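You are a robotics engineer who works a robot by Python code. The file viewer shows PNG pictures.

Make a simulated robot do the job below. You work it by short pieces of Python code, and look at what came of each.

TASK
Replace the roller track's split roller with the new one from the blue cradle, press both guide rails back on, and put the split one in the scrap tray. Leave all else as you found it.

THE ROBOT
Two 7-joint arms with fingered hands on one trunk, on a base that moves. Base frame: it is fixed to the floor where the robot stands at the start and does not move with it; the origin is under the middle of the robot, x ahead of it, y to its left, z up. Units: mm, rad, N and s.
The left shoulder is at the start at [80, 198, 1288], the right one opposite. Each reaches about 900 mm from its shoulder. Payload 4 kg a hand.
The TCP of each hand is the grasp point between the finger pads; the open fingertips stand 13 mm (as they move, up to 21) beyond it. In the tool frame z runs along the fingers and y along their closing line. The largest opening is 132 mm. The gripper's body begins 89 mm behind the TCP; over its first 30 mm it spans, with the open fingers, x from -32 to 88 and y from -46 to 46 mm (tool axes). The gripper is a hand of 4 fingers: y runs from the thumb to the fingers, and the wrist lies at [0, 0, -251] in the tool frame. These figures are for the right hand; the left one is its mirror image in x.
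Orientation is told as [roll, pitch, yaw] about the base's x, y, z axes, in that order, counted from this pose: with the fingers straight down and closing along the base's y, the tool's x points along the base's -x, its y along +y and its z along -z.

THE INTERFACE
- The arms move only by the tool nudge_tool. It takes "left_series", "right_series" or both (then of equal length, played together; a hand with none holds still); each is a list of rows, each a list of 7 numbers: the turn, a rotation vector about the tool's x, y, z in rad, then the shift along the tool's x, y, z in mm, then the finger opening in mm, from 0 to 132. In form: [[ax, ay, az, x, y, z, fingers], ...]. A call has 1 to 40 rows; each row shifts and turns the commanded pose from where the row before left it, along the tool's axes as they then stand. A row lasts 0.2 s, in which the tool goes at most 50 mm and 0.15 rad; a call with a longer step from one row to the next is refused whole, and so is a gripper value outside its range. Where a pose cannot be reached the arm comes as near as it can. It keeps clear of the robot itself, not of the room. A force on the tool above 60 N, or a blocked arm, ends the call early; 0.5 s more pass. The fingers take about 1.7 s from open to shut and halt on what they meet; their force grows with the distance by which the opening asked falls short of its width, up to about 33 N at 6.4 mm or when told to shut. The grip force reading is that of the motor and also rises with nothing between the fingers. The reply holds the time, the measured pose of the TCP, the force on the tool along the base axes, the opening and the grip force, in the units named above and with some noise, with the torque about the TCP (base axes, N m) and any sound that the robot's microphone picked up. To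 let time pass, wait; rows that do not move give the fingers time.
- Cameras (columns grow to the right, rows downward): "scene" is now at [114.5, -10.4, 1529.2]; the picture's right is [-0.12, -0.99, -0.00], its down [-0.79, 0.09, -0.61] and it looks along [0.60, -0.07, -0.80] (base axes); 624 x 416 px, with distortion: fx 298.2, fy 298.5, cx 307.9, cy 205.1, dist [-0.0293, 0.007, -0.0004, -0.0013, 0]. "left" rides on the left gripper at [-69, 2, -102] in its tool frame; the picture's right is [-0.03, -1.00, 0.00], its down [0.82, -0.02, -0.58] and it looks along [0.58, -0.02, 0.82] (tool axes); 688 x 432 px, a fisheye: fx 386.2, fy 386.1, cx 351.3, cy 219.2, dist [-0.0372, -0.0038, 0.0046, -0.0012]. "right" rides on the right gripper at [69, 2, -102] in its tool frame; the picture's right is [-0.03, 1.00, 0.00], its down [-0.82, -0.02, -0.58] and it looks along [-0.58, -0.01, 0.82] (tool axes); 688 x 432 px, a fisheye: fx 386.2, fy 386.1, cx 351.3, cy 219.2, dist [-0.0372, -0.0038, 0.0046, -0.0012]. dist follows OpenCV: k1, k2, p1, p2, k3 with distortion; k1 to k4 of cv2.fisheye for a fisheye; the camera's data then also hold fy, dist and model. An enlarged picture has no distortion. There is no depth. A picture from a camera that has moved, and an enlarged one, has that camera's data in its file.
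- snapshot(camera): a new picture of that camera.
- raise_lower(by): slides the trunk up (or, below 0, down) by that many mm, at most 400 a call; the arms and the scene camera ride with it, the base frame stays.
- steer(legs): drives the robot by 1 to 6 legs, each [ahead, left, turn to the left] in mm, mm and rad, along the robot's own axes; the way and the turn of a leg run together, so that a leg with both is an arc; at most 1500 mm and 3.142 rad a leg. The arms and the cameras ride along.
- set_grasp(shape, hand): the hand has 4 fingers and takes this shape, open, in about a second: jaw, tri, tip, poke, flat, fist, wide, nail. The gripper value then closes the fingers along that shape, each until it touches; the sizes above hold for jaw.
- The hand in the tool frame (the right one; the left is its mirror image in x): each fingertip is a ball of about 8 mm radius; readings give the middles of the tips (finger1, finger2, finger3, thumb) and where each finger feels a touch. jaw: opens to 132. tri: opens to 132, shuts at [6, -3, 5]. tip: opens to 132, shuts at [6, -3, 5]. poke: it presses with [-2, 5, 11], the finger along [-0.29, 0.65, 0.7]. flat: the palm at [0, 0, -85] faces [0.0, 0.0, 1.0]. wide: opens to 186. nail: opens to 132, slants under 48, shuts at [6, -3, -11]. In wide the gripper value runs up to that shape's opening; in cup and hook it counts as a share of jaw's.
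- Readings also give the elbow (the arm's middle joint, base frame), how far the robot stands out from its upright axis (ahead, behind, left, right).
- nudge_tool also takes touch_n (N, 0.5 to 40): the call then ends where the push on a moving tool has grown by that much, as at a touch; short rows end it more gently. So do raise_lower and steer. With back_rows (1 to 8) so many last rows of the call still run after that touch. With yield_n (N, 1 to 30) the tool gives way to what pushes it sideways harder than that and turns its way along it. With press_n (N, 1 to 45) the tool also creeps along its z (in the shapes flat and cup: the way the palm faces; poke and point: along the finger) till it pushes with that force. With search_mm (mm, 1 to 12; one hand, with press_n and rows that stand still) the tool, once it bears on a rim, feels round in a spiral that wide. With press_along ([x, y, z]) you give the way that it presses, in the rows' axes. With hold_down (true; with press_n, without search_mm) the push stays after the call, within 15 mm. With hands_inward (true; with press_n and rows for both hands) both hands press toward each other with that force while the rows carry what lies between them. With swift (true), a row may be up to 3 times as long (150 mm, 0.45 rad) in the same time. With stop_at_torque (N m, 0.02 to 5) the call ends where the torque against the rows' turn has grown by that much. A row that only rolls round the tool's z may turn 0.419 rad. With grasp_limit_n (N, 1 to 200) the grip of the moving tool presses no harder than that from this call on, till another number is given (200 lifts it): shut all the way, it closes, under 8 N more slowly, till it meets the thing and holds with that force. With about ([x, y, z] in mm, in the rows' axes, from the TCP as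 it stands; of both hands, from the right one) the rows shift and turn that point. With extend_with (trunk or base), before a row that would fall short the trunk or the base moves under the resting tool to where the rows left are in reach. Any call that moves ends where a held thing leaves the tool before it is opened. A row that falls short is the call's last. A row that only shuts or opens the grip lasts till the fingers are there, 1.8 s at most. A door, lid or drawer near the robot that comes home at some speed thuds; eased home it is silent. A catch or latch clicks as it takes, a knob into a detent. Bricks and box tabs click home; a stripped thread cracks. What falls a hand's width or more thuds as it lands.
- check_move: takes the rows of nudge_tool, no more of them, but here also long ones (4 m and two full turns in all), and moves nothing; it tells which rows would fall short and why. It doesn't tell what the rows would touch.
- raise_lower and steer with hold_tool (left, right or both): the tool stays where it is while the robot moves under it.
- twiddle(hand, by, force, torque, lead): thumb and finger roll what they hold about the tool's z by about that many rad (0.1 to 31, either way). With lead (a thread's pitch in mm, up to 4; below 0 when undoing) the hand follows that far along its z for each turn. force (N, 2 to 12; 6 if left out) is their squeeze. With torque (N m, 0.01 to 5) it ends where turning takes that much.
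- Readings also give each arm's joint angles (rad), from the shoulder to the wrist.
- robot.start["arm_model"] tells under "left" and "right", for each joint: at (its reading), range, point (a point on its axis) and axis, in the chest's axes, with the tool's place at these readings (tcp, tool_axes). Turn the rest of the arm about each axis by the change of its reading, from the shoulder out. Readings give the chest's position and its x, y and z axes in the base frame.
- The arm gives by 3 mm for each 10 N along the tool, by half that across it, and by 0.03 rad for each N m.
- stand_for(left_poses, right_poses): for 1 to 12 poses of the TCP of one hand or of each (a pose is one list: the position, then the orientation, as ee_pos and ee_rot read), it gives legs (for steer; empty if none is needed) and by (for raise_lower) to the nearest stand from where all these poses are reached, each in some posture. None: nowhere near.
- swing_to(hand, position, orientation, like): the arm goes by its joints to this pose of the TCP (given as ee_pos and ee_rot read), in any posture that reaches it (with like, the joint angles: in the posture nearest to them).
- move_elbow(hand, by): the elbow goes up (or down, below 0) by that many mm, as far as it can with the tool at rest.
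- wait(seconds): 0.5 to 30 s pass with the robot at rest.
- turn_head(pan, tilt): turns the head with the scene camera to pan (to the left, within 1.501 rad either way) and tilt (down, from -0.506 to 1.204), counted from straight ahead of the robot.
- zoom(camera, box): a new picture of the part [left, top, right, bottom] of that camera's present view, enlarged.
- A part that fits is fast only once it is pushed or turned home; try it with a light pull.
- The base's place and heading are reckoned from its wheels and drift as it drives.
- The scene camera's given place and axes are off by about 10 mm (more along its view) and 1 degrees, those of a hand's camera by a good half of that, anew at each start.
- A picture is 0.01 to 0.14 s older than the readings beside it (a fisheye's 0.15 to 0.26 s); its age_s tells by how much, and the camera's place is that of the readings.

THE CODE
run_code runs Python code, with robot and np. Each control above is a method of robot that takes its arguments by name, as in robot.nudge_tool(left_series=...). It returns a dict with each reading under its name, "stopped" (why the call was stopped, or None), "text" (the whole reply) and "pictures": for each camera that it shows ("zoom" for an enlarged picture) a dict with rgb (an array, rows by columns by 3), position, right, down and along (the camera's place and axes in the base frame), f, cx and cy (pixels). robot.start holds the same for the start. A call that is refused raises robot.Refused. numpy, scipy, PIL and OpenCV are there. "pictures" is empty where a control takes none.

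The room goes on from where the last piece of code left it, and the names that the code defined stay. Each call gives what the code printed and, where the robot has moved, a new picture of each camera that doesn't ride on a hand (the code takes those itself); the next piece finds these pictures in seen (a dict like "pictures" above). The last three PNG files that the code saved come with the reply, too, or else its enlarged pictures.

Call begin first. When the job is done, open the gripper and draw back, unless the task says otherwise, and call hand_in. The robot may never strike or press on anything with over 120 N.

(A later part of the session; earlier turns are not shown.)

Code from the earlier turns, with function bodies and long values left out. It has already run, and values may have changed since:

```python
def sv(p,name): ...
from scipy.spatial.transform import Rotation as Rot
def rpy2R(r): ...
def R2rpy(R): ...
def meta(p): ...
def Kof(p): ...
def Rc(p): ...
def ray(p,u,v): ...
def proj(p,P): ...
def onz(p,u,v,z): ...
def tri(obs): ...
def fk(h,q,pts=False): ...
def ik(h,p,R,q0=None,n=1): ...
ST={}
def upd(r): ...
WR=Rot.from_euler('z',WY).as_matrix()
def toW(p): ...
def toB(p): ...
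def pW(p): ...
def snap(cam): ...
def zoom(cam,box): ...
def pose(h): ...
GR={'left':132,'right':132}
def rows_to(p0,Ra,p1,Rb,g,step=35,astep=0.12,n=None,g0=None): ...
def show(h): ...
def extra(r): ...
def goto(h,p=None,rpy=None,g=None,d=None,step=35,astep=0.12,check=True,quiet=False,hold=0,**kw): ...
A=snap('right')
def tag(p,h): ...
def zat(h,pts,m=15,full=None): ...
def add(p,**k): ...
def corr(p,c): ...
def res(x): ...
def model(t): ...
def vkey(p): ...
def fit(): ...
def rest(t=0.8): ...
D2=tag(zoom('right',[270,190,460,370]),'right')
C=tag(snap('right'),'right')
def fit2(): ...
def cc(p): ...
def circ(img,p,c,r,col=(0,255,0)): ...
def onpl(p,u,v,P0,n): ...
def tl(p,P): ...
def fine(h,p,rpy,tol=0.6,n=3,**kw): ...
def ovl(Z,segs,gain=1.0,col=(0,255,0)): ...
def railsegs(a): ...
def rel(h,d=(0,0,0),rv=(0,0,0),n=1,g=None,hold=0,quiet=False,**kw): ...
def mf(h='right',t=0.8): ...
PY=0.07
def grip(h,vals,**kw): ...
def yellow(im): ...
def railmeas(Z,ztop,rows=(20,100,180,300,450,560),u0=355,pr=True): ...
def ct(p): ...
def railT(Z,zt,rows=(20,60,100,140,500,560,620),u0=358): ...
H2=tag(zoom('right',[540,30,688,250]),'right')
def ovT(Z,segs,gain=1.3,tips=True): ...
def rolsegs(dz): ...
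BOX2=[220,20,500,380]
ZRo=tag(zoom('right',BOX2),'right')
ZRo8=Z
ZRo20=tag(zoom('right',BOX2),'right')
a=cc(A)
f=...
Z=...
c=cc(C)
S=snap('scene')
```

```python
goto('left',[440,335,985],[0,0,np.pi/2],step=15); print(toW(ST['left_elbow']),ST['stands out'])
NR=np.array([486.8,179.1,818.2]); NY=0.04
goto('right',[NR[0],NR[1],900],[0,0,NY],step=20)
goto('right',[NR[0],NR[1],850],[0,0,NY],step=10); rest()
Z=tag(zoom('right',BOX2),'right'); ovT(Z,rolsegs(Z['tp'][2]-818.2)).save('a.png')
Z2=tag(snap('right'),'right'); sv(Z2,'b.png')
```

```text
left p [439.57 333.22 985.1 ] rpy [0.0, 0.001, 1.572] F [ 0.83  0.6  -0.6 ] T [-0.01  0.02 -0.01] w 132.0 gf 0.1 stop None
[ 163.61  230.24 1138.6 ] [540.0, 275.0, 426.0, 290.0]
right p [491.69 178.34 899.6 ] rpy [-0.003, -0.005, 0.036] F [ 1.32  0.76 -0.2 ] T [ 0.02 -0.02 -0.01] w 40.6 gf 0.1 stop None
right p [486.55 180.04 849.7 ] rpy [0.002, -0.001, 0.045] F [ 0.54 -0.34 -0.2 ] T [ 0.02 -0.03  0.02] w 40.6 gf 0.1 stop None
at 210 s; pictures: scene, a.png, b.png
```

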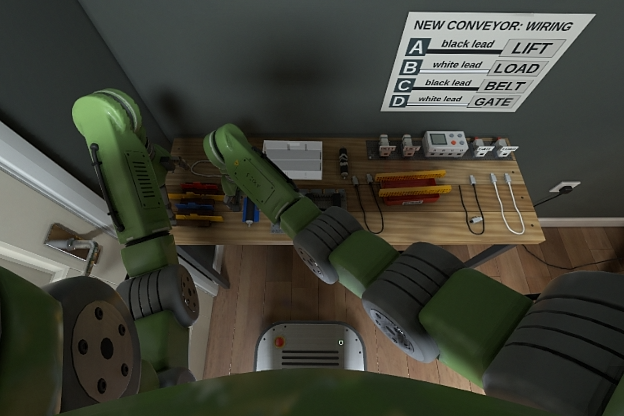

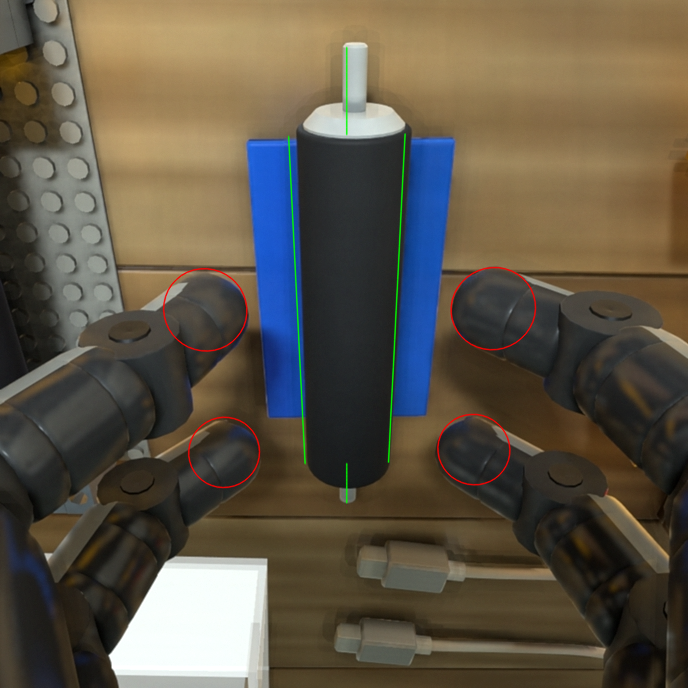

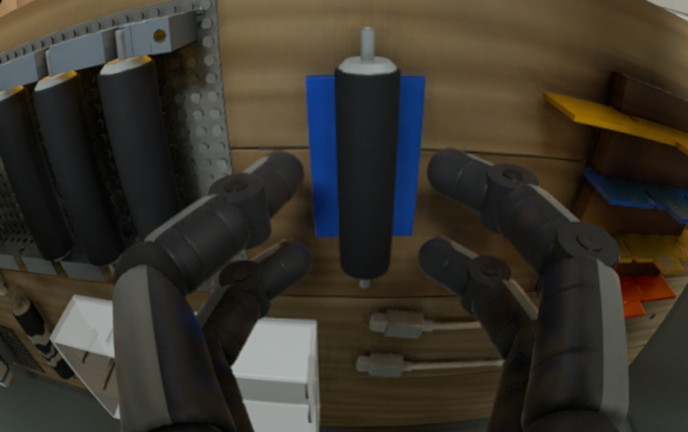

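```python
rel('right',[-0.5,1.0,-8],rv=[0,0,-0.012],n=4,g=32,hold=1)
r=rel('right',[0,0,-13],n=7,touch_n=3); rest(); show('right')
Z=tag(zoom('right',BOX2),'right'); ovT(Z,rolsegs(10.2)).save('a.png')
```

```text
right p [485.02 180.16 840.2 ] rpy [0.001, 0.001, 0.038] F [ 0.71 -0.02  0.1 ] T [ 0.03 -0.02  0.03] w 31.5 gf 0.1 stop None
right p [484.57 182.22 828.5 ] rpy [0.001, 0.001, 0.038] F [ 0.15 -0.39 -0.3 ] T [ 0.   -0.01  0.01] w 31.5 gf 0.0 stop None
right p [484.68 182.13 828.6 ] rpy [0.001, 0.0, 0.038] F [-0.26 -0.33  0.7 ] T [0.01 0.01 0.01] w 31.5 gf 0.0 stop None
at 213 s; pictures: scene, a.png
```

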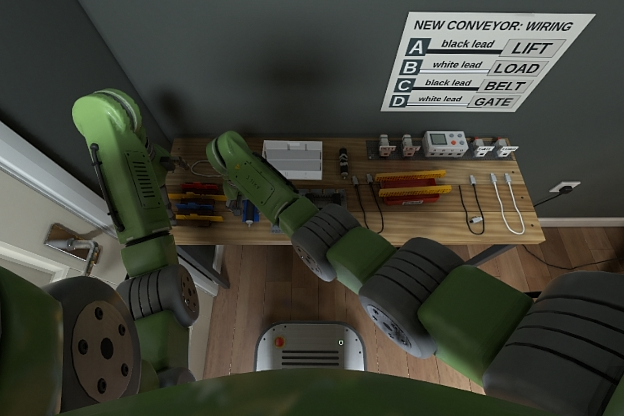

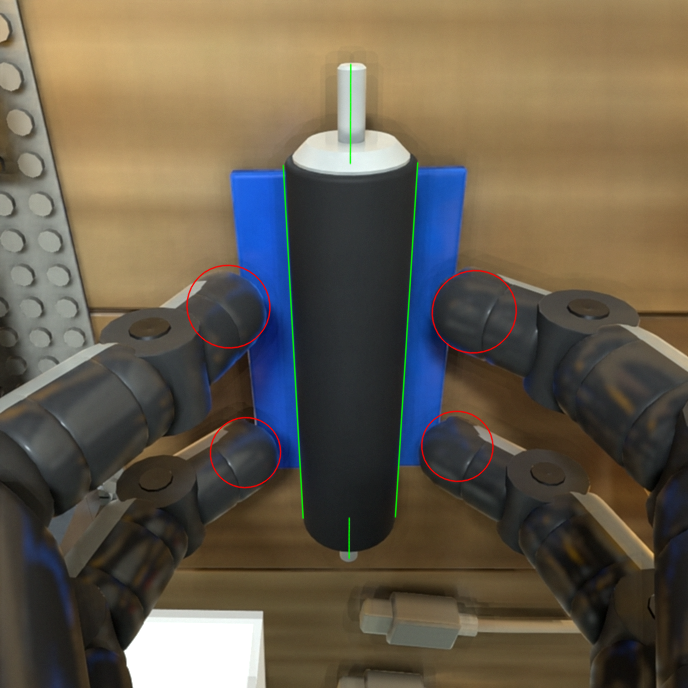

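```python
rel('right',[0.3,0,0.7],hold=1)
r=grip('right',[26,26,22,22,19,19,16,16,12,12],grasp_limit_n=10); r=rest(); print(WR.T@np.array(r['right_mean force']),r.get('right_touch'),r['right_fingertips']); show('right')
rel('right',[0,0,16],n=8); rest()
Z=tag(zoom('right',BOX2),'right'); ovT(Z,rolsegs(10.2)).save('a.png'); ZNew=Z
```

```text
right p [485.57 181.43 830.5 ] rpy [0.001, 0.001, 0.038] F [ 0.53 -0.24  0.1 ] T [ 0.01  0.   -0.01] w 31.5 gf 0.1 stop None
right p [486.16 181.6  832.  ] rpy [0.004, -0.005, 0.035] F [-1.12  0.07  6.4 ] T [ 0.01 -0.01  0.01] w 17.6 gf 5.1 stop None
   >> right_mean force: [-0.17, -0.14, 2.38]
[-0.56 -0.21  6.43] [[17.2, 8.3, 9.4], [-20.2, 8.8, 10.0], [-16.7, -9.9, 10.0], [18.9, -8.6, 8.3]] [[18.2, 11.5, 3.3], [-17.6, 12.1, 4.6], [-18.7, -12.9, 4.5], [19.4, -12.5, 3.0]]
right p [486.17 181.51 832.  ] rpy [0.004, -0.005, 0.035] F [-0.3  -0.04  6.4 ] T [ 0.01  0.01 -0.06] w 17.3 gf 4.7 stop None
right p [485.   181.16 837.5 ] rpy [0.002, -0.003, 0.035] F [-0.3  -0.04  2.3 ] T [ 0.01 -0.01  0.  ] w 12.1 gf 5.8 stop stopped in row 6 (right hand): the held thing left the tool; the commanded pose is now the measured one
   >> stopped in row 6 (right hand): the held thing left the tool; the commanded pose is now the measured one
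at 220 s; pictures: scene, a.png
```

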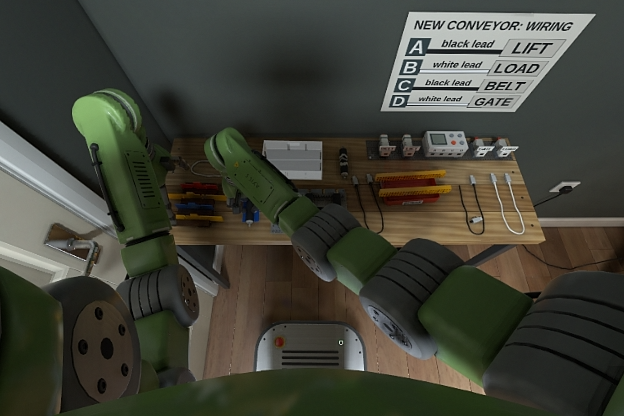

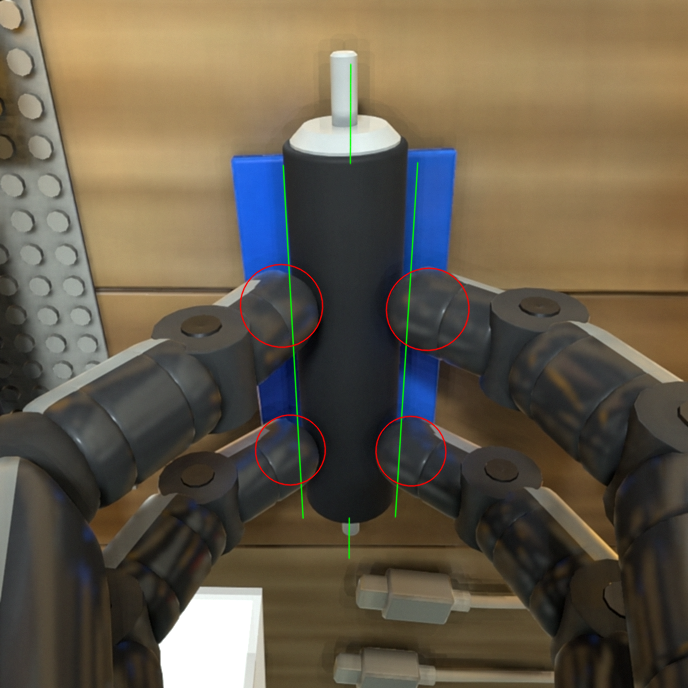

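```python
rel('right',[0,0,3],n=3,g=16)
grip('right',[20,26,32,32,32]); rest()
Z=tag(zoom('right',BOX2),'right'); ovT(Z,rolsegs(Z['tp'][2]-818.2)).save('a.png')
```

```text
right p [484.65 182.43 840.6 ] rpy [0.002, -0.003, 0.035] F [ 0.78 -0.61  0.7 ] T [-0.01 -0.01  0.03] w 15.4 gf 0.1 stop None
right p [484.55 182.42 840.3 ] rpy [0.002, -0.003, 0.035] F [ 0.61 -0.03  0.1 ] T [ 0.02  0.02 -0.01] w 31.2 gf 0.1 stop None
   >> right_mean force: [0.07, -0.04, -0.19]
at 224 s; pictures: scene, a.png
```

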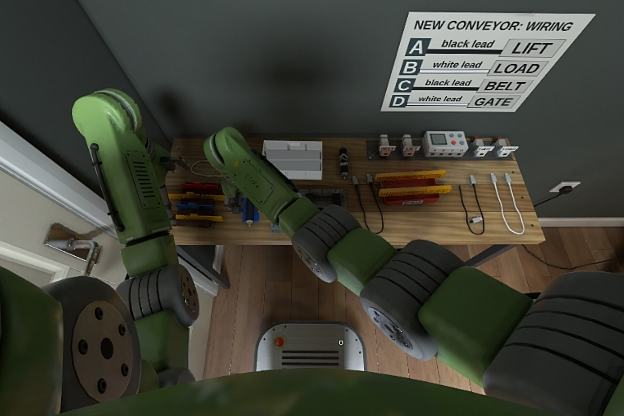

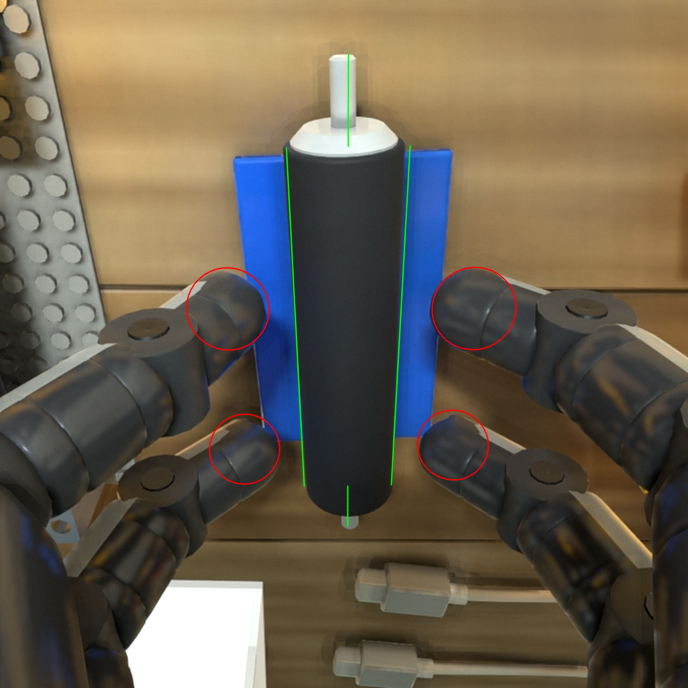

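```python
rel('right',[0.3,-0.35,-6],rv=[0,0,0.014],n=3)
r=rel('right',[0,0,-8],n=6,touch_n=3); rest(); show('right')
Z=tag(zoom('right',BOX2),'right'); ovT(Z,rolsegs(8.2)).save('a.png')
def white_ends(Z,u0=349):
    g=Z['rgb'][:,u0-3:u0+4].astype(float).mean(1); l=g.mean(1); sat=g.max(1)-g.min(1)
    dark=(l<75)&(sat<25)
    v=200
    while v>0 and dark[v]: v-=1
    w=500
    while w<687 and dark[w]: w+=1
    return v,w
print(white_ends(Z),white_ends(ZRo),white_ends(ZRo8))
```

```text
right p [485.65 179.93 833.3 ] rpy [0.001, 0.001, 0.045] F [-0.09 -0.11  1.  ] T [-0.01 -0.   -0.02] w 31.2 gf 0.1 stop None
right p [486.79 182.18 826.5 ] rpy [0.001, 0.001, 0.045] F [-0.29 -0.14  1.2 ] T [-0.04 -0.01  0.02] w 31.2 gf 0.0 stop None
right p [486.89 182.2  826.6 ] rpy [0.001, 0.001, 0.045] F [0.73 0.59 0.  ] T [-0.01  0.02 -0.03] w 31.2 gf 0.0 stop None
(170, 554) (172, 564) (172, 554)
at 227 s; pictures: scene, a.png
```

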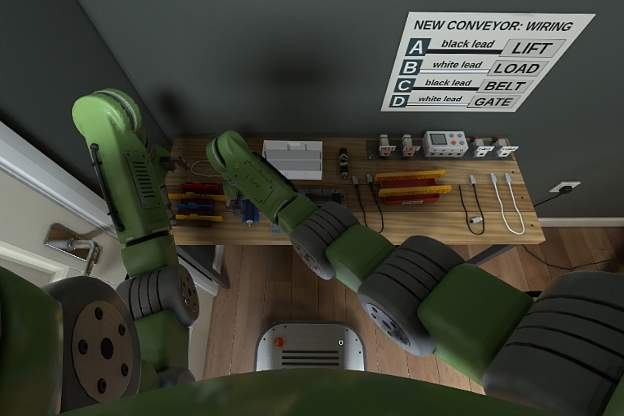

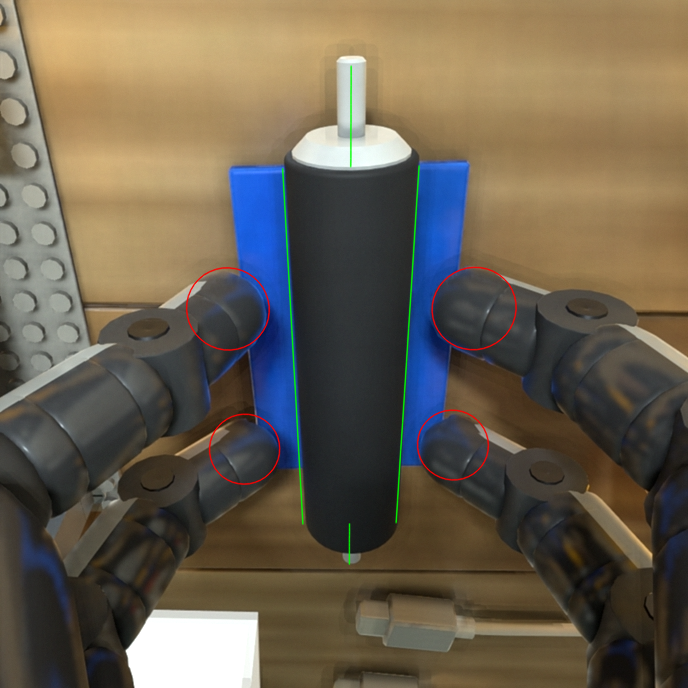

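```python
rel('right',[-0.6,0,-1.4],hold=1); rest(0.5)
Z=tag(zoom('right',BOX2),'right'); print(white_ends(Z))
r=grip('right',[26,26,22,22,19,19,16,16,12,12],grasp_limit_n=10); r=rest(); f=WR.T@np.array(r['right_mean force']); print(f,r.get('right_touch'),r['right_fingertips']); show('right')
if ST['right_grip_width']>19.5 and f[2]<3:
    rel('right',[0,0,16],n=8); rest()
Z=tag(zoom('right',BOX2),'right'); ovT(Z,rolsegs(8.2)).save('a.png'); ZNew=Z; print(white_ends(Z))
```

```text
right p [485.17 181.39 824.2 ] rpy [0.001, 0.001, 0.045] F [ 0.12 -0.19  0.6 ] T [ 0.01  0.04 -0.02] w 31.2 gf 0.1 stop None
(179, 563)
right p [485.37 181.41 824.3 ] rpy [0.001, 0.001, 0.045] F [-0.27 -0.23  0.1 ] T [-0.02 -0.02  0.01] w 22.9 gf 9.6 stop None
   >> right_mean force: [0.0, 0.02, -0.02]
[ 0.22 -0.06 -0.14] [[18.4, 9.5, 5.1], [-18.7, 10.9, 6.5], [-18.1, -11.8, 6.8], [19.5, -13.0, 6.1]] [[17.9, 16.2, 4.1], [-17.8, 15.7, 4.8], [-17.4, -17.6, 5.1], [18.5, -17.7, 3.9]]
right p [485.37 181.41 824.3 ] rpy [0.001, 0.001, 0.045] F [-0.89 -0.11 -0.5 ] T [-0.01 -0.02  0.  ] w 22.9 gf 9.4 stop None
right p [484.51 182.72 842.4 ] rpy [0.001, 0.001, 0.045] F [ 0.27 -0.57 -1.1 ] T [-0.02 -0.    0.02] w 22.9 gf 10.3 stop None
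(180, 573)
at 234 s; pictures: scene, a.png
```

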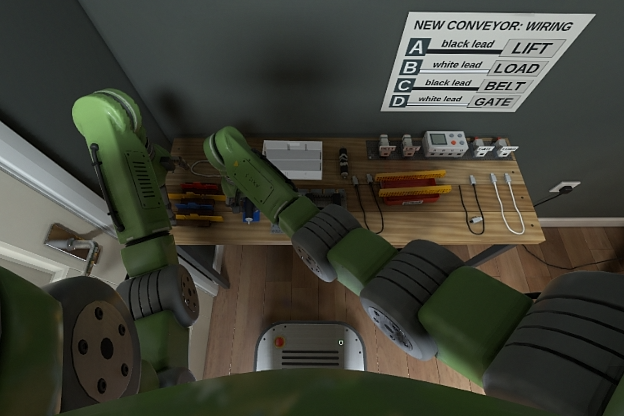

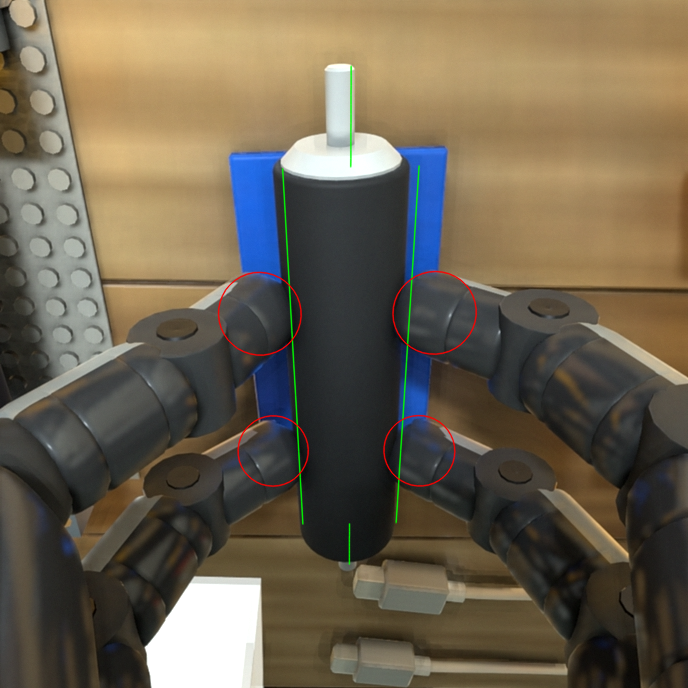

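```python
rel('right',[0,0,45],n=8)
goto('right',[478.5,-30.5,888],[0,0,0.005],step=12)
goto('right',[478.5,-30.5,853],[0,0,0.005],step=6); rest()
Z=tag(zoom('right',BOX2),'right'); sv(Z,'a.png'); sv(ZRo20,'b.png'); show('right')
```

```text
right p [483.81 181.02 885.5 ] rpy [0.003, 0.001, 0.045] F [ 0.05 -0.4  -0.2 ] T [ 0.01 -0.03 -0.04] w 22.9 gf 10.4 stop None
right p [481.42 -30.59 889.4 ] rpy [-0.003, -0.002, 0.013] F [ 0.25 -0.37 -0.6 ] T [0.02 0.02 0.  ] w 22.9 gf 10.2 stop None
right p [478.85 -30.09 852.6 ] rpy [0.004, 0.003, 0.004] F [ 0.31 -0.06 -0.9 ] T [ 0.   -0.01  0.02] w 22.9 gf 9.6 stop None
right p [478.75 -30.1  852.7 ] rpy [0.004, 0.003, 0.004] F [ 0.62 -0.13 -0.3 ] T [ 0.01  0.   -0.01] w 22.9 gf 9.5 stop None
at 243 s; pictures: scene, a.png, b.png
```

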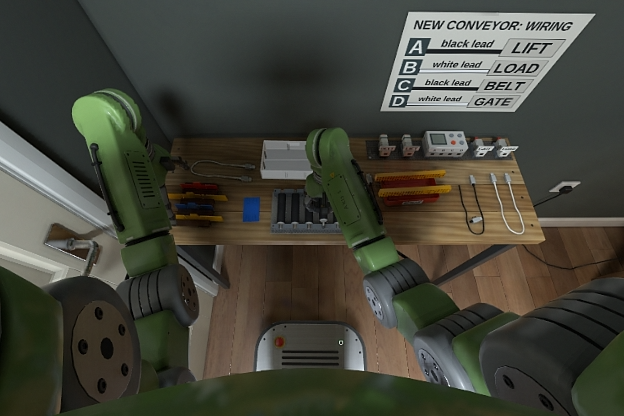

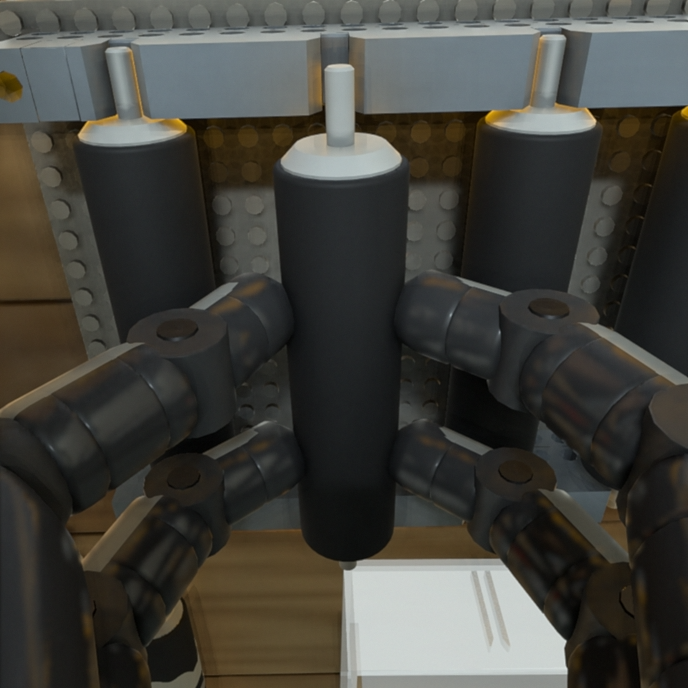

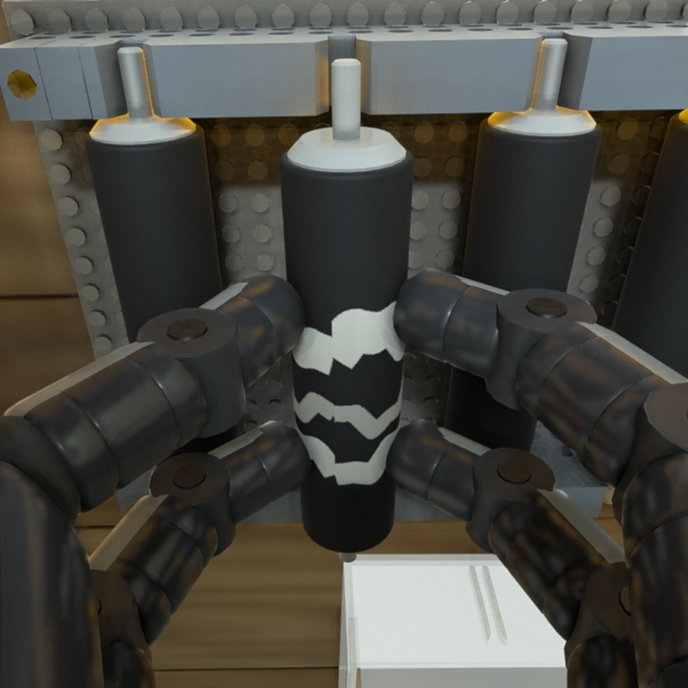

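```python
rel('right',[-2.1,0.2,0],rv=[0,0,0.003],hold=1)
r=rel('right',[0,0,-12],n=12,touch_n=2); print(mf()); show('right')
Z=tag(zoom('right',BOX2),'right'); sv(Z,'a.png'); sv(ZRo8,'b.png')
```

```text
right p [476.43 -29.28 852.  ] rpy [0.004, 0.001, 0.004] F [ 0.23  0.63 -0.7 ] T [0.03 0.01 0.01] w 22.9 gf 10.1 stop None
right p [476.44 -30.18 846.4 ] rpy [0.006, 0.003, 0.004] F [1.25 0.45 0.3 ] T [ 0.01  0.01 -0.03] w 23.0 gf 10.0 stop stopped in row 9 (right hand): the force on the tool changed by as much as was asked; the commanded pose now lies on the row's line, as far along as the tool got
   >> stopped in row 9 (right hand): the force on the tool changed by as much as was asked; the commanded pose now lies on the row's line, as far along as the tool got
[0.87 0.38 0.44]
right p [476.45 -30.28 846.4 ] rpy [0.006, 0.003, 0.002] F [ 1.36 -0.44  0.  ] T [-0.    0.02  0.  ] w 23.0 gf 10.0 stop None
at 247 s; pictures: scene, a.png, b.png
```

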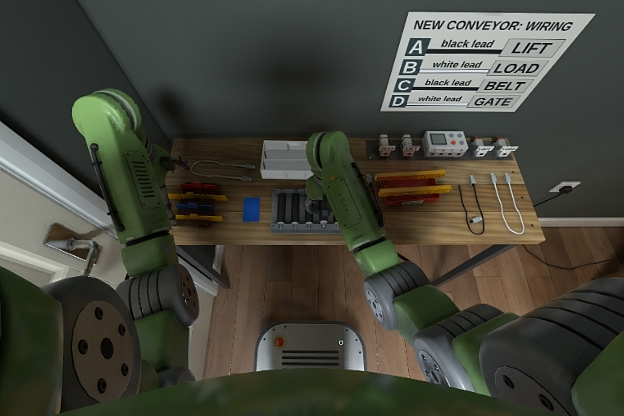

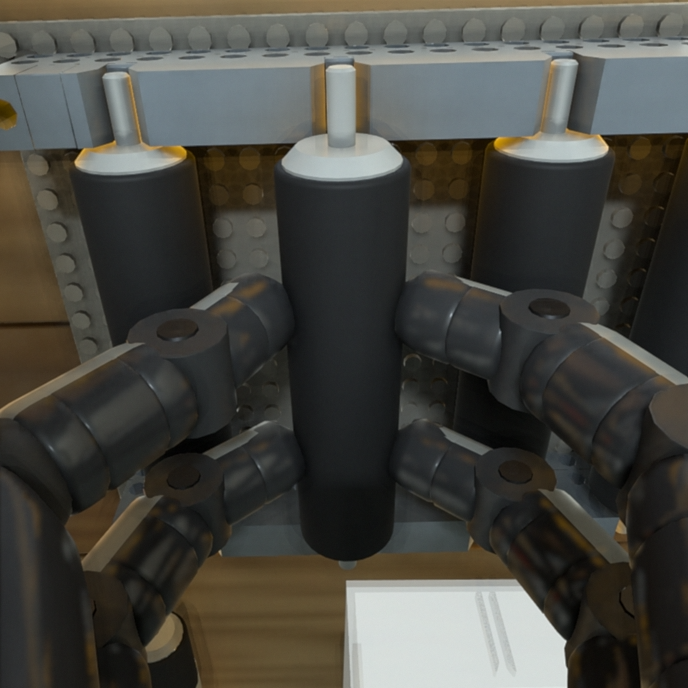

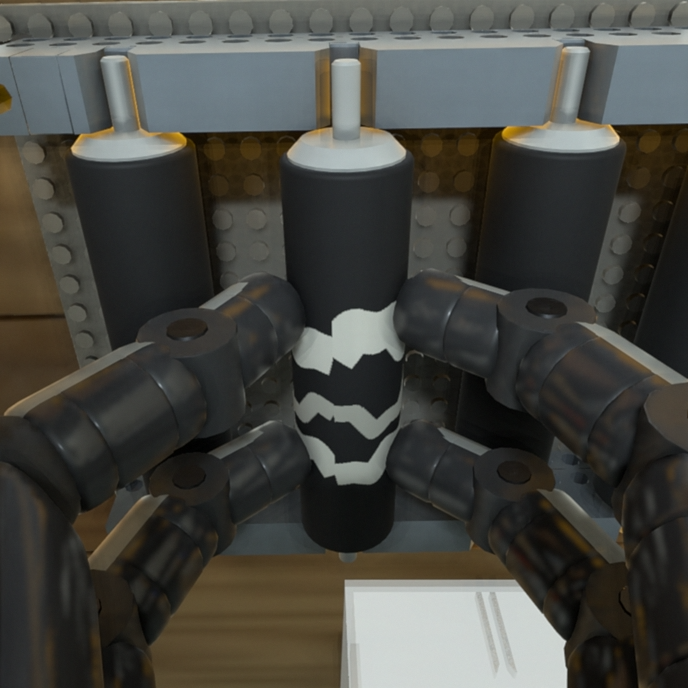

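```python
rel('right',[1.5,0,0],hold=1); print(mf())
r=rel('right',[0,0,-6],n=8,touch_n=2); print(mf()); show('right')
Z=tag(zoom('right',BOX2),'right'); sv(Z,'a.png')
```

```text
right p [476.57 -29.56 844.8 ] rpy [0.004, 0.003, 0.004] F [0.57 0.27 0.2 ] T [0.01 0.05 0.  ] w 23.0 gf 10.0 stop None
[0.08 0.03 0.15]
right p [477.07 -28.7  839.3 ] rpy [0.006, 0.003, 0.004] F [ 0.42 -0.15 -0.4 ] T [ 0.02 -0.03 -0.01] w 22.1 gf 10.2 stop None
[ 0.3   0.09 -0.2 ]
right p [477.08 -28.8  839.1 ] rpy [0.004, 0.003, 0.004] F [ 1.19  0.14 -0.1 ] T [ 0.02 -0.01  0.  ] w 22.1 gf 10.0 stop None
at 251 s; pictures: scene, a.png
```

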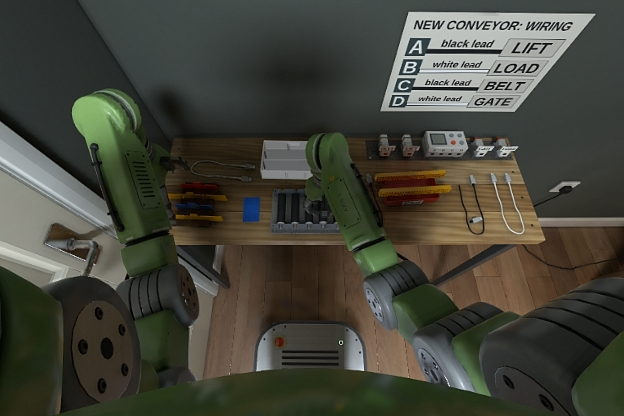

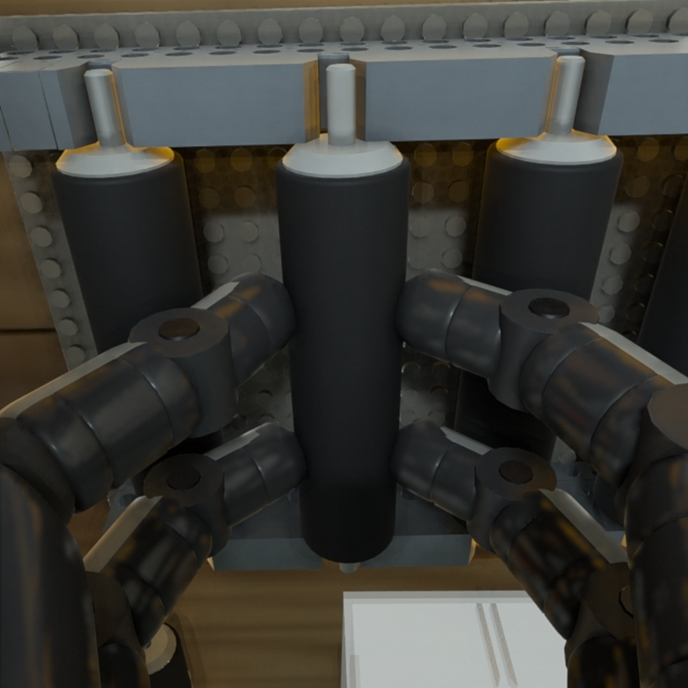

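```python
rel('right',[0,-0.9,0],hold=1); print(mf())
r=rel('right',[0,0,-9],n=12,touch_n=2); print(mf(),ST.get('right_touch')); show('right')
Z=tag(zoom('right',BOX2),'right'); sv(Z,'a.png')
```

```text
right p [476.4  -29.88 840.1 ] rpy [0.004, 0.003, 0.004] F [-0.58 -0.17 -0.4 ] T [-0.05  0.    0.02] w 22.1 gf 10.2 stop None
[ 0.32  0.05 -0.39]
right p [476.39 -30.59 834.1 ] rpy [0.004, 0.001, 0.002] F [ 0.33  1.45 -0.1 ] T [-0.01 -0.02  0.  ] w 22.2 gf 9.8 stop stopped in row 11 (right hand): the force on the tool changed by as much as was asked; the commanded pose now lies on the row's line, as far along as the tool got
   >> stopped in row 11 (right hand): the force on the tool changed by as much as was asked; the commanded pose now lies on the row's line, as far along as the tool got
[ 0.17  0.63 -0.18] [[18.3, 10.2, 6.0], [-17.9, 11.0, 5.6], [-17.6, -13.2, 5.7], [18.7, -12.0, 6.3]]
right p [476.39 -30.59 834.1 ] rpy [0.004, 0.001, 0.002] F [0.77 0.29 0.2 ] T [-0.03 -0.01 -0.05] w 22.2 gf 10.2 stop None
at 256 s; pictures: scene, a.png
```

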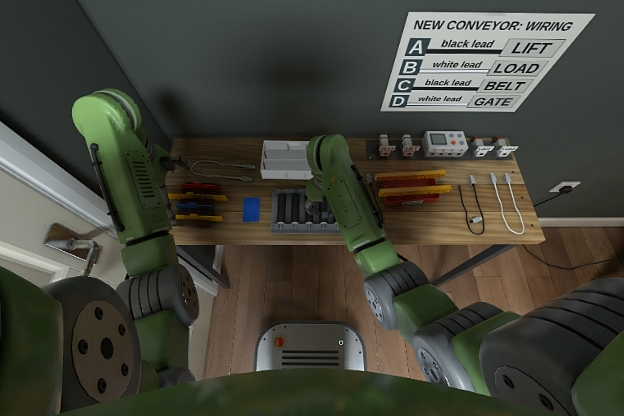

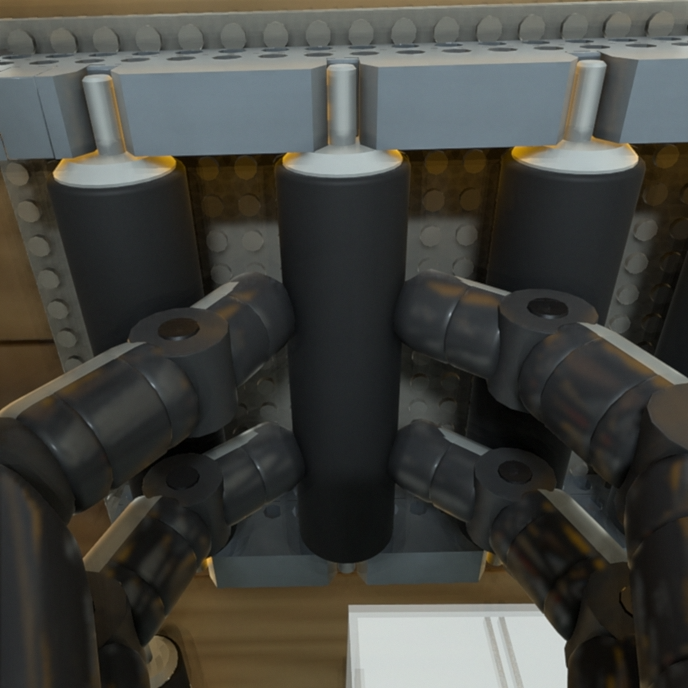

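```python
rel('right',[0.4,0.4,-0.6],hold=1); f=mf(); print(f)
for i in range(4):
    if f[2]>0.9: break
    rel('right',[0,0,-0.6],quiet=True); f=mf(); print(pose('right')[0],f,ST.get('right_touch'))
Z=tag(zoom('right',BOX2),'right'); sv(Z,'a.png')
r=grip('right',[16,16,20,20,24,24,24]); r=rest(); print(WR.T@np.array(r['right_mean force']),r.get('right_touch'))
r=rel('right',[0,0,10],n=12); print(mf(),ST.get('right_touch'))
Z=tag(zoom('right',BOX2),'right'); sv(Z,'b.png')
```

```text
right p [477.86 -29.41 834.2 ] rpy [0.004, 0.001, 0.002] F [-0.3  -0.84  2.  ] T [ 0.01 -0.02 -0.05] w 22.3 gf 10.2 stop None
[-0.13 -1.6   1.64]
right p [478.65 -30.12 834.6 ] rpy [0.007, 0.001, 0.005] F [ 0.53 -1.04  3.8 ] T [ 0.04 -0.03  0.01] w 23.6 gf 0.1 stop None
   >> right_mean force: [-0.11, -1.43, 2.51]
[-0.3  -1.76  3.43] [[18.0, 23.1, 2.9], [-19.0, 22.7, 2.6], [-17.7, -22.5, 4.5], [19.0, -13.7, 7.0]]
right p [478.35 -30.15 843.  ] rpy [0.003, 0.004, 0.002] F [-0.06  0.5   1.5 ] T [-0.    0.03 -0.02] w 22.0 gf 0.0 stop None
[ 0.24 -0.01  0.01] [None, [-18.9, 10.4, 6.7], [-18.9, -12.4, 6.4], None]
at 264 s; pictures: scene, a.png, b.png
```

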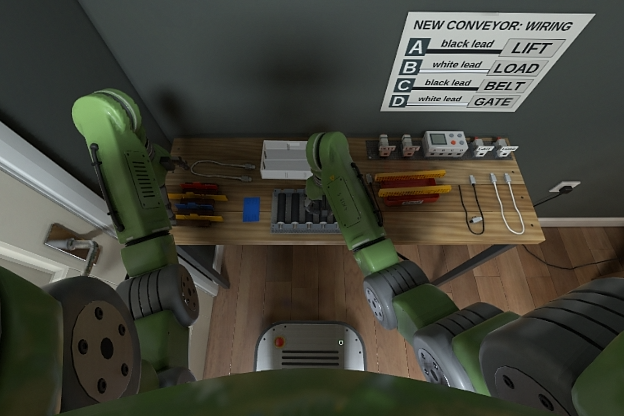

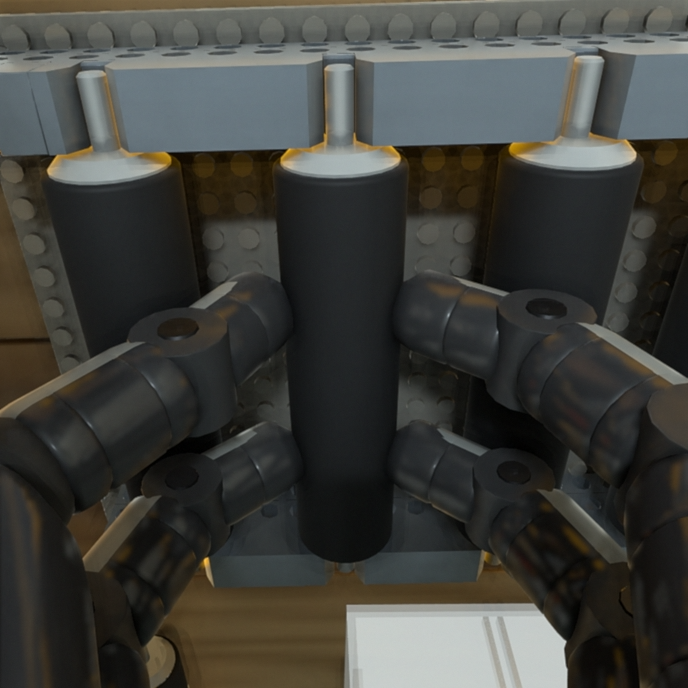

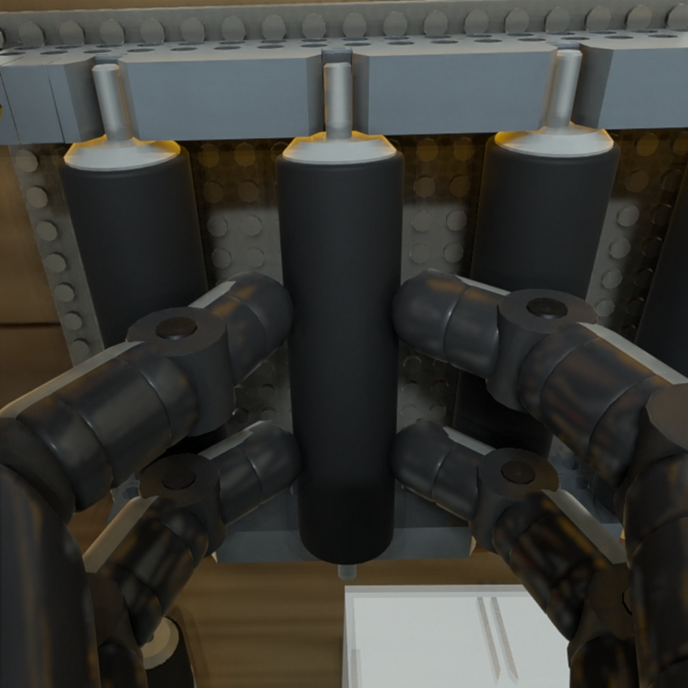

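```python
r=rel('right',[0,-0.3,-7],n=10,touch_n=2.5); print(mf(),ST.get('right_touch'))
Z=tag(zoom('right',BOX2),'right'); sv(Z,'a.png')
r=grip('right',[28,28,28]); r=rest(); print(WR.T@np.array(r['right_mean force']),r.get('right_touch'),r['right_fingertips'])
Z=tag(zoom('right',BOX2),'right'); sv(Z,'b.png')
r=rel('right',[0,0,5],n=6); print(mf(),ST.get('right_touch'))
Z=tag(zoom('right',BOX2),'right'); sv(Z,'c.png')
```

```text
right p [479.26 -28.53 836.5 ] rpy [0.003, 0.004, 0.002] F [-0.15 -1.23  1.5 ] T [-0.04  0.01  0.01] w 23.1 gf 0.1 stop stopped in row 10 (right hand): the force on the tool changed by as much as was asked; the commanded pose now lies on the row's line, as far along as the tool got
   >> stopped in row 10 (right hand): the force on the tool changed by as much as was asked; the commanded pose now lies on the row's line, as far along as the tool got
[ 0.38 -2.09  1.48] [None, [-18.9, 10.6, 5.8], [-17.8, -13.3, 6.5], [18.0, -13.2, 8.4]]
right p [479.13 -28.25 836.9 ] rpy [0.003, 0.004, 0.002] F [-0.2  -0.83  1.9 ] T [ 0.03  0.02 -0.01] w 27.3 gf 0.0 stop None
   >> right_mean force: [0.27, -1.8, 0.55]
[-0.11 -0.66  0.32] [[18.3, 28.9, 5.1], None, None, None] [[18.1, 18.2, 3.7], [-17.8, 17.5, 4.4], [-17.8, -20.5, 3.9], [18.4, -20.2, 4.1]]
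right p [478.09 -29.68 842.2 ] rpy [0.003, 0.002, 0.002] F [0.07 1.12 0.1 ] T [-0.04 -0.    0.  ] w 27.3 gf 0.1 stop None
[0.06 0.21 0.24] [[18.3, 28.9, 5.1], None, None, None]
at 272 s; pictures: scene, a.png, b.png, c.png
```

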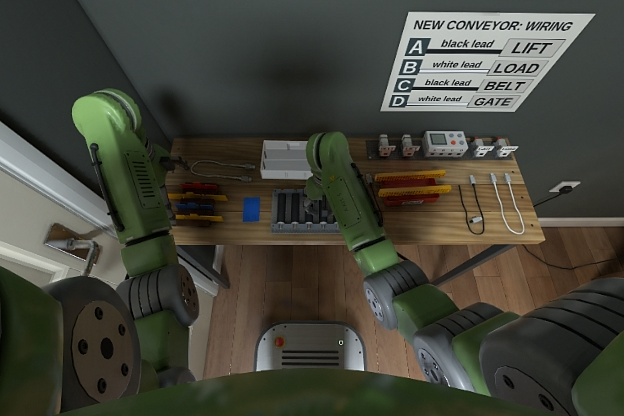

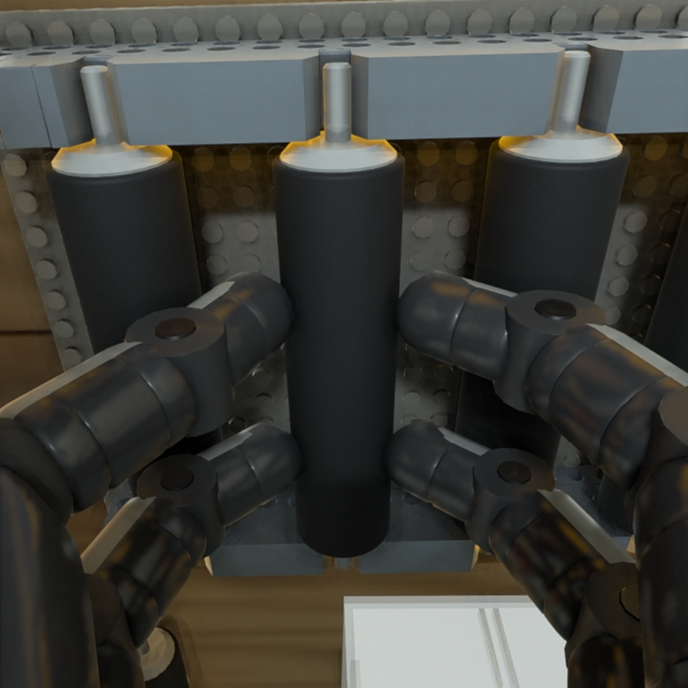

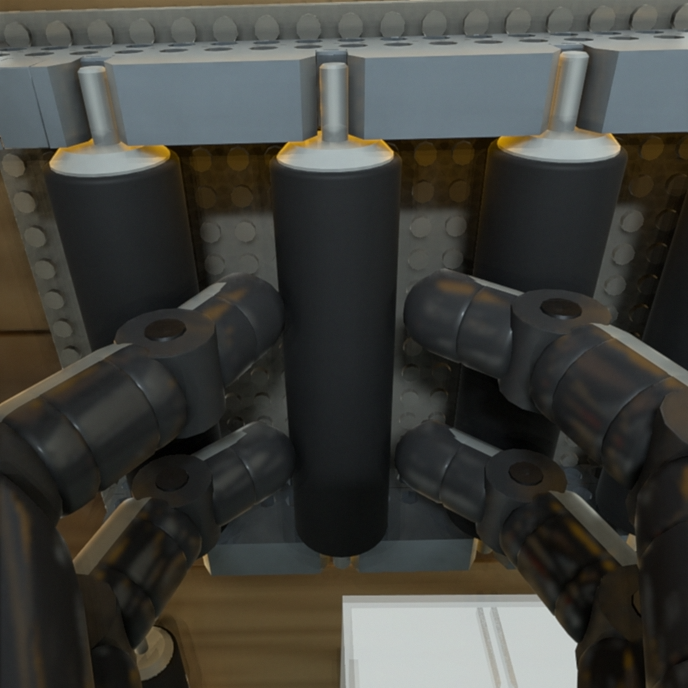

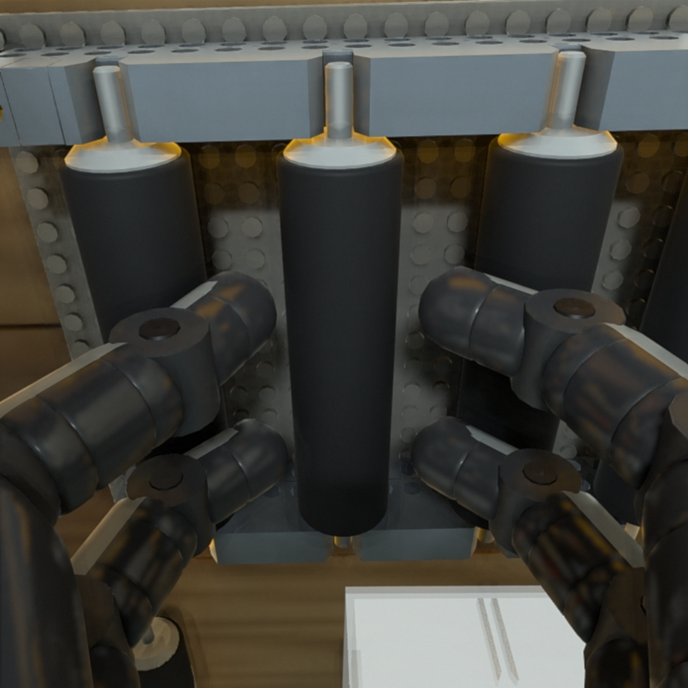

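```python
def upd(r):
    for k in ('right_touch','left_touch'): ST.pop(k,None)
    ST.update({k:v for k,v in r.items() if k not in('pictures',)}); return r
rel('right',[0,0,30],n=6)
goto('right',[480,0,940],[0,0,0],g=132,step=20,hold=4)
goto('right',[480,-70,965],[0,0,np.pi/2]); rest(1)
K1=tag(zoom('right',[245,25,475,215]),'right'); sv(K1,'a.png')
K2=tag(zoom('right',[270,170,460,370]),'right'); sv(K2,'b.png')
```

```text
right p [478.8 -29.7 871.9] rpy [0.003, 0.002, 0.002] F [-0.41 -0.75 -0.1 ] T [-0.01 -0.02  0.  ] w 27.4 gf 0.0 stop None
right p [479.05   0.75 939.5 ] rpy [0.003, 0.004, 0.002] F [ 0.51 -0.04 -0.1 ] T [-0.    0.01  0.01] w 131.5 gf 0.0 stop None
   >> right_mean force: [-0.01, -0.24, -0.08]
right p [481.11 -70.61 965.3 ] rpy [0.0, 0.005, 1.572] F [0.47 0.26 0.6 ] T [ 0.01 -0.02 -0.01] w 131.5 gf 0.0 stop None
at 279 s; pictures: scene, a.png, b.png
```

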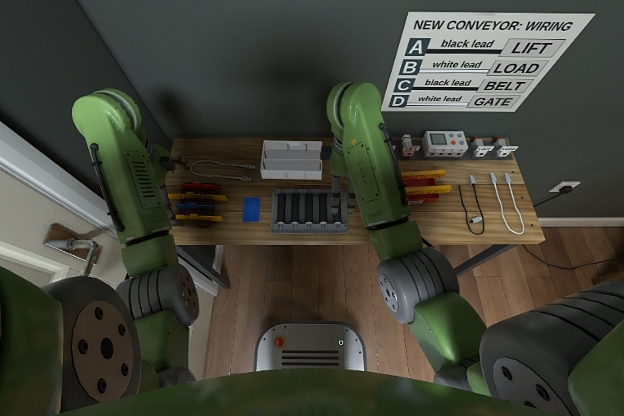

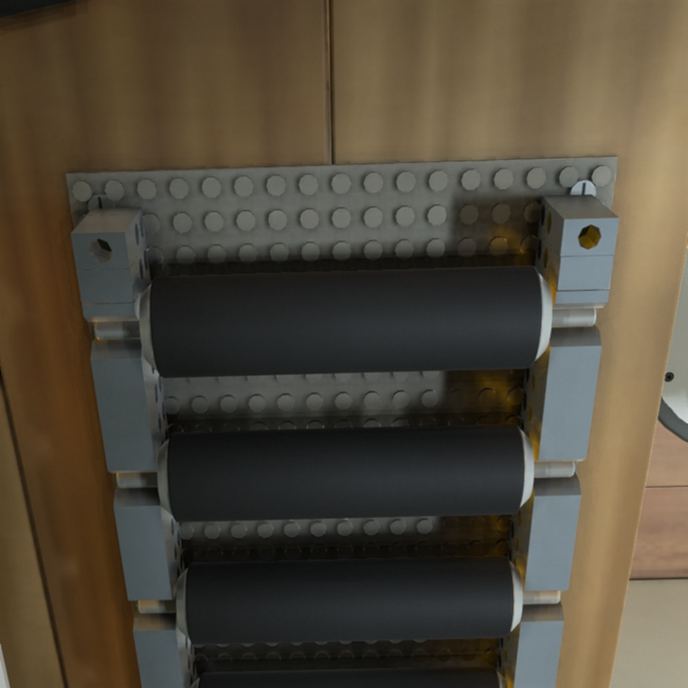

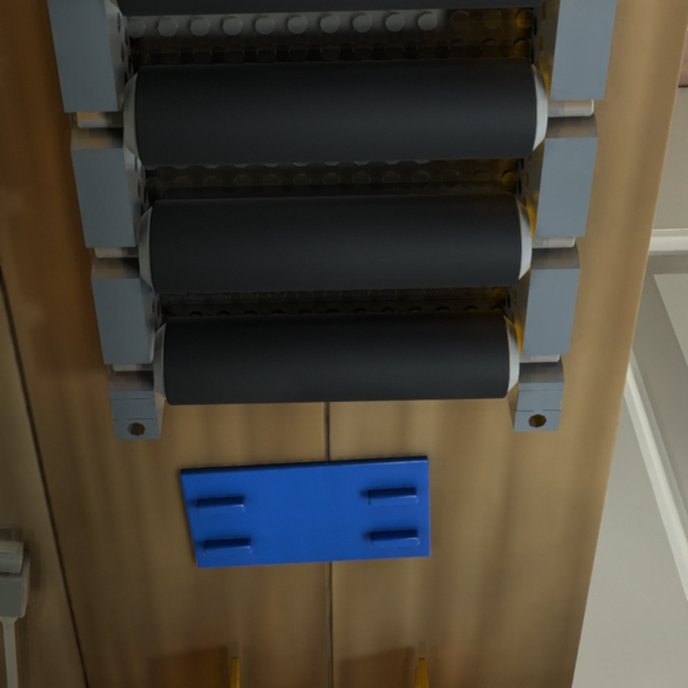

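```python
goto('right',[580,-294,930],[0,0,np.pi/2+PY],g=26,step=25,hold=2)
goto('right',[580.2,-293.8,875],[0,0,1.638],step=10); rest()
RB=[230,60,490,400]
Z=tag(zoom('right',RB),'right'); railT(Z,875-854.5,rows=(20,60,100,140,400,480,520)); sv(Z,'a.png'); print(ST['right_fingertips'])
```

```text
right p [ 579.75 -295.52  929.3 ] rpy [-0.003, 0.002, 1.639] F [-0.31  0.06 -0.5 ] T [-0.03 -0.01  0.01] w 24.9 gf 0.1 stop None
   >> right_mean force: [0.14, -0.23, -0.56]
right p [ 578.96 -291.49  875.1 ] rpy [-0.003, 0.002, 1.639] F [-1.01 -0.83  0.  ] T [ 0.   -0.01  0.05] w 25.4 gf 0.1 stop None
rail in tool: y0 -3.16 slope -0.0040 width 12.42 end x -101.7 (v=565) n=7
[[18.4, 21.0, 4.5], [-17.9, 20.7, 5.0], [-18.0, -21.7, 4.7], [17.8, -21.3, 4.8]]
at 285 s; pictures: scene, a.png
```

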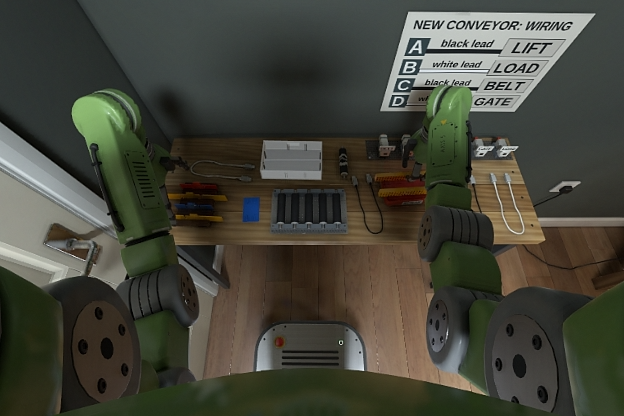

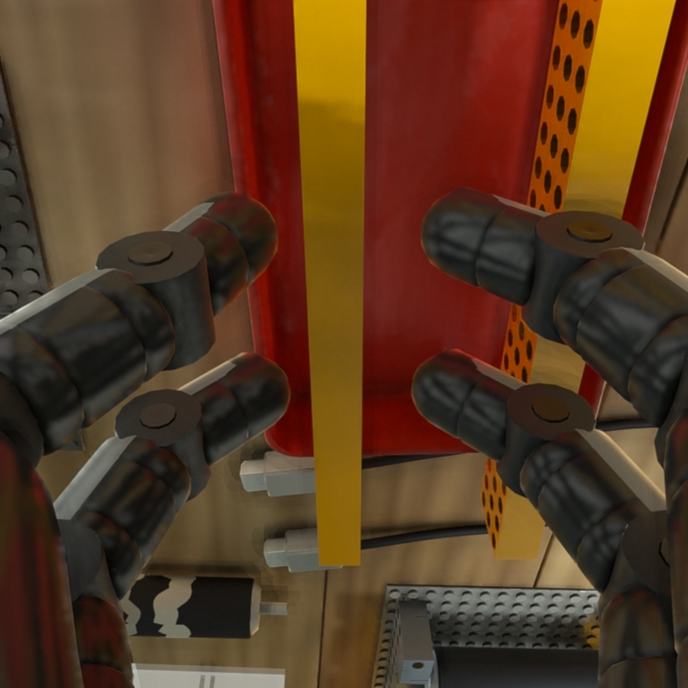

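```python
def relT(h,d=(0,0,0),rv=(0,0,0),n=1,hold=0,g=None,quiet=False,**kw):
    if g is not None: GR[h]=g
    rows=rows_to(np.zeros(3),np.eye(3),np.array(d,float),Rot.from_rotvec(rv).as_matrix(),GR[h],n=n)+[[0,0,0,0,0,0,float(GR[h])]]*hold
    r=upd(robot.nudge_tool(**{h+'_series':rows},**kw))
    if not quiet: show(h); extra(r)
    return r
relT('right',[2.3,-2.9,10],n=3)
relT('right',[0,0,19],n=8,touch_n=2.5); rest()
Z=tag(zoom('right',RB),'right'); railT(Z,-8.5); sv(Z,'a.png'); show('right')
```

```text
right p [ 581.79 -294.07  867.1 ] rpy [-0.001, 0.002, 1.641] F [-0.03 -0.61  0.1 ] T [ 0.   -0.01  0.03] w 25.4 gf 0.0 stop None
right p [ 582.92 -293.43  847.9 ] rpy [-0.003, 0.002, 1.639] F [-0.19 -0.12  0.3 ] T [-0.01 -0.04  0.01] w 25.4 gf 0.0 stop None
rail in tool: y0 1.07 slope -0.0046 width 12.49 end x -104.1 (v=665) n=7
right p [ 582.72 -293.45  847.8 ] rpy [-0.003, 0.002, 1.639] F [ 0.2   0.83 -0.3 ] T [ 0.03 -0.01  0.04] w 25.4 gf 0.0 stop None
at 288 s; pictures: scene, a.png
```

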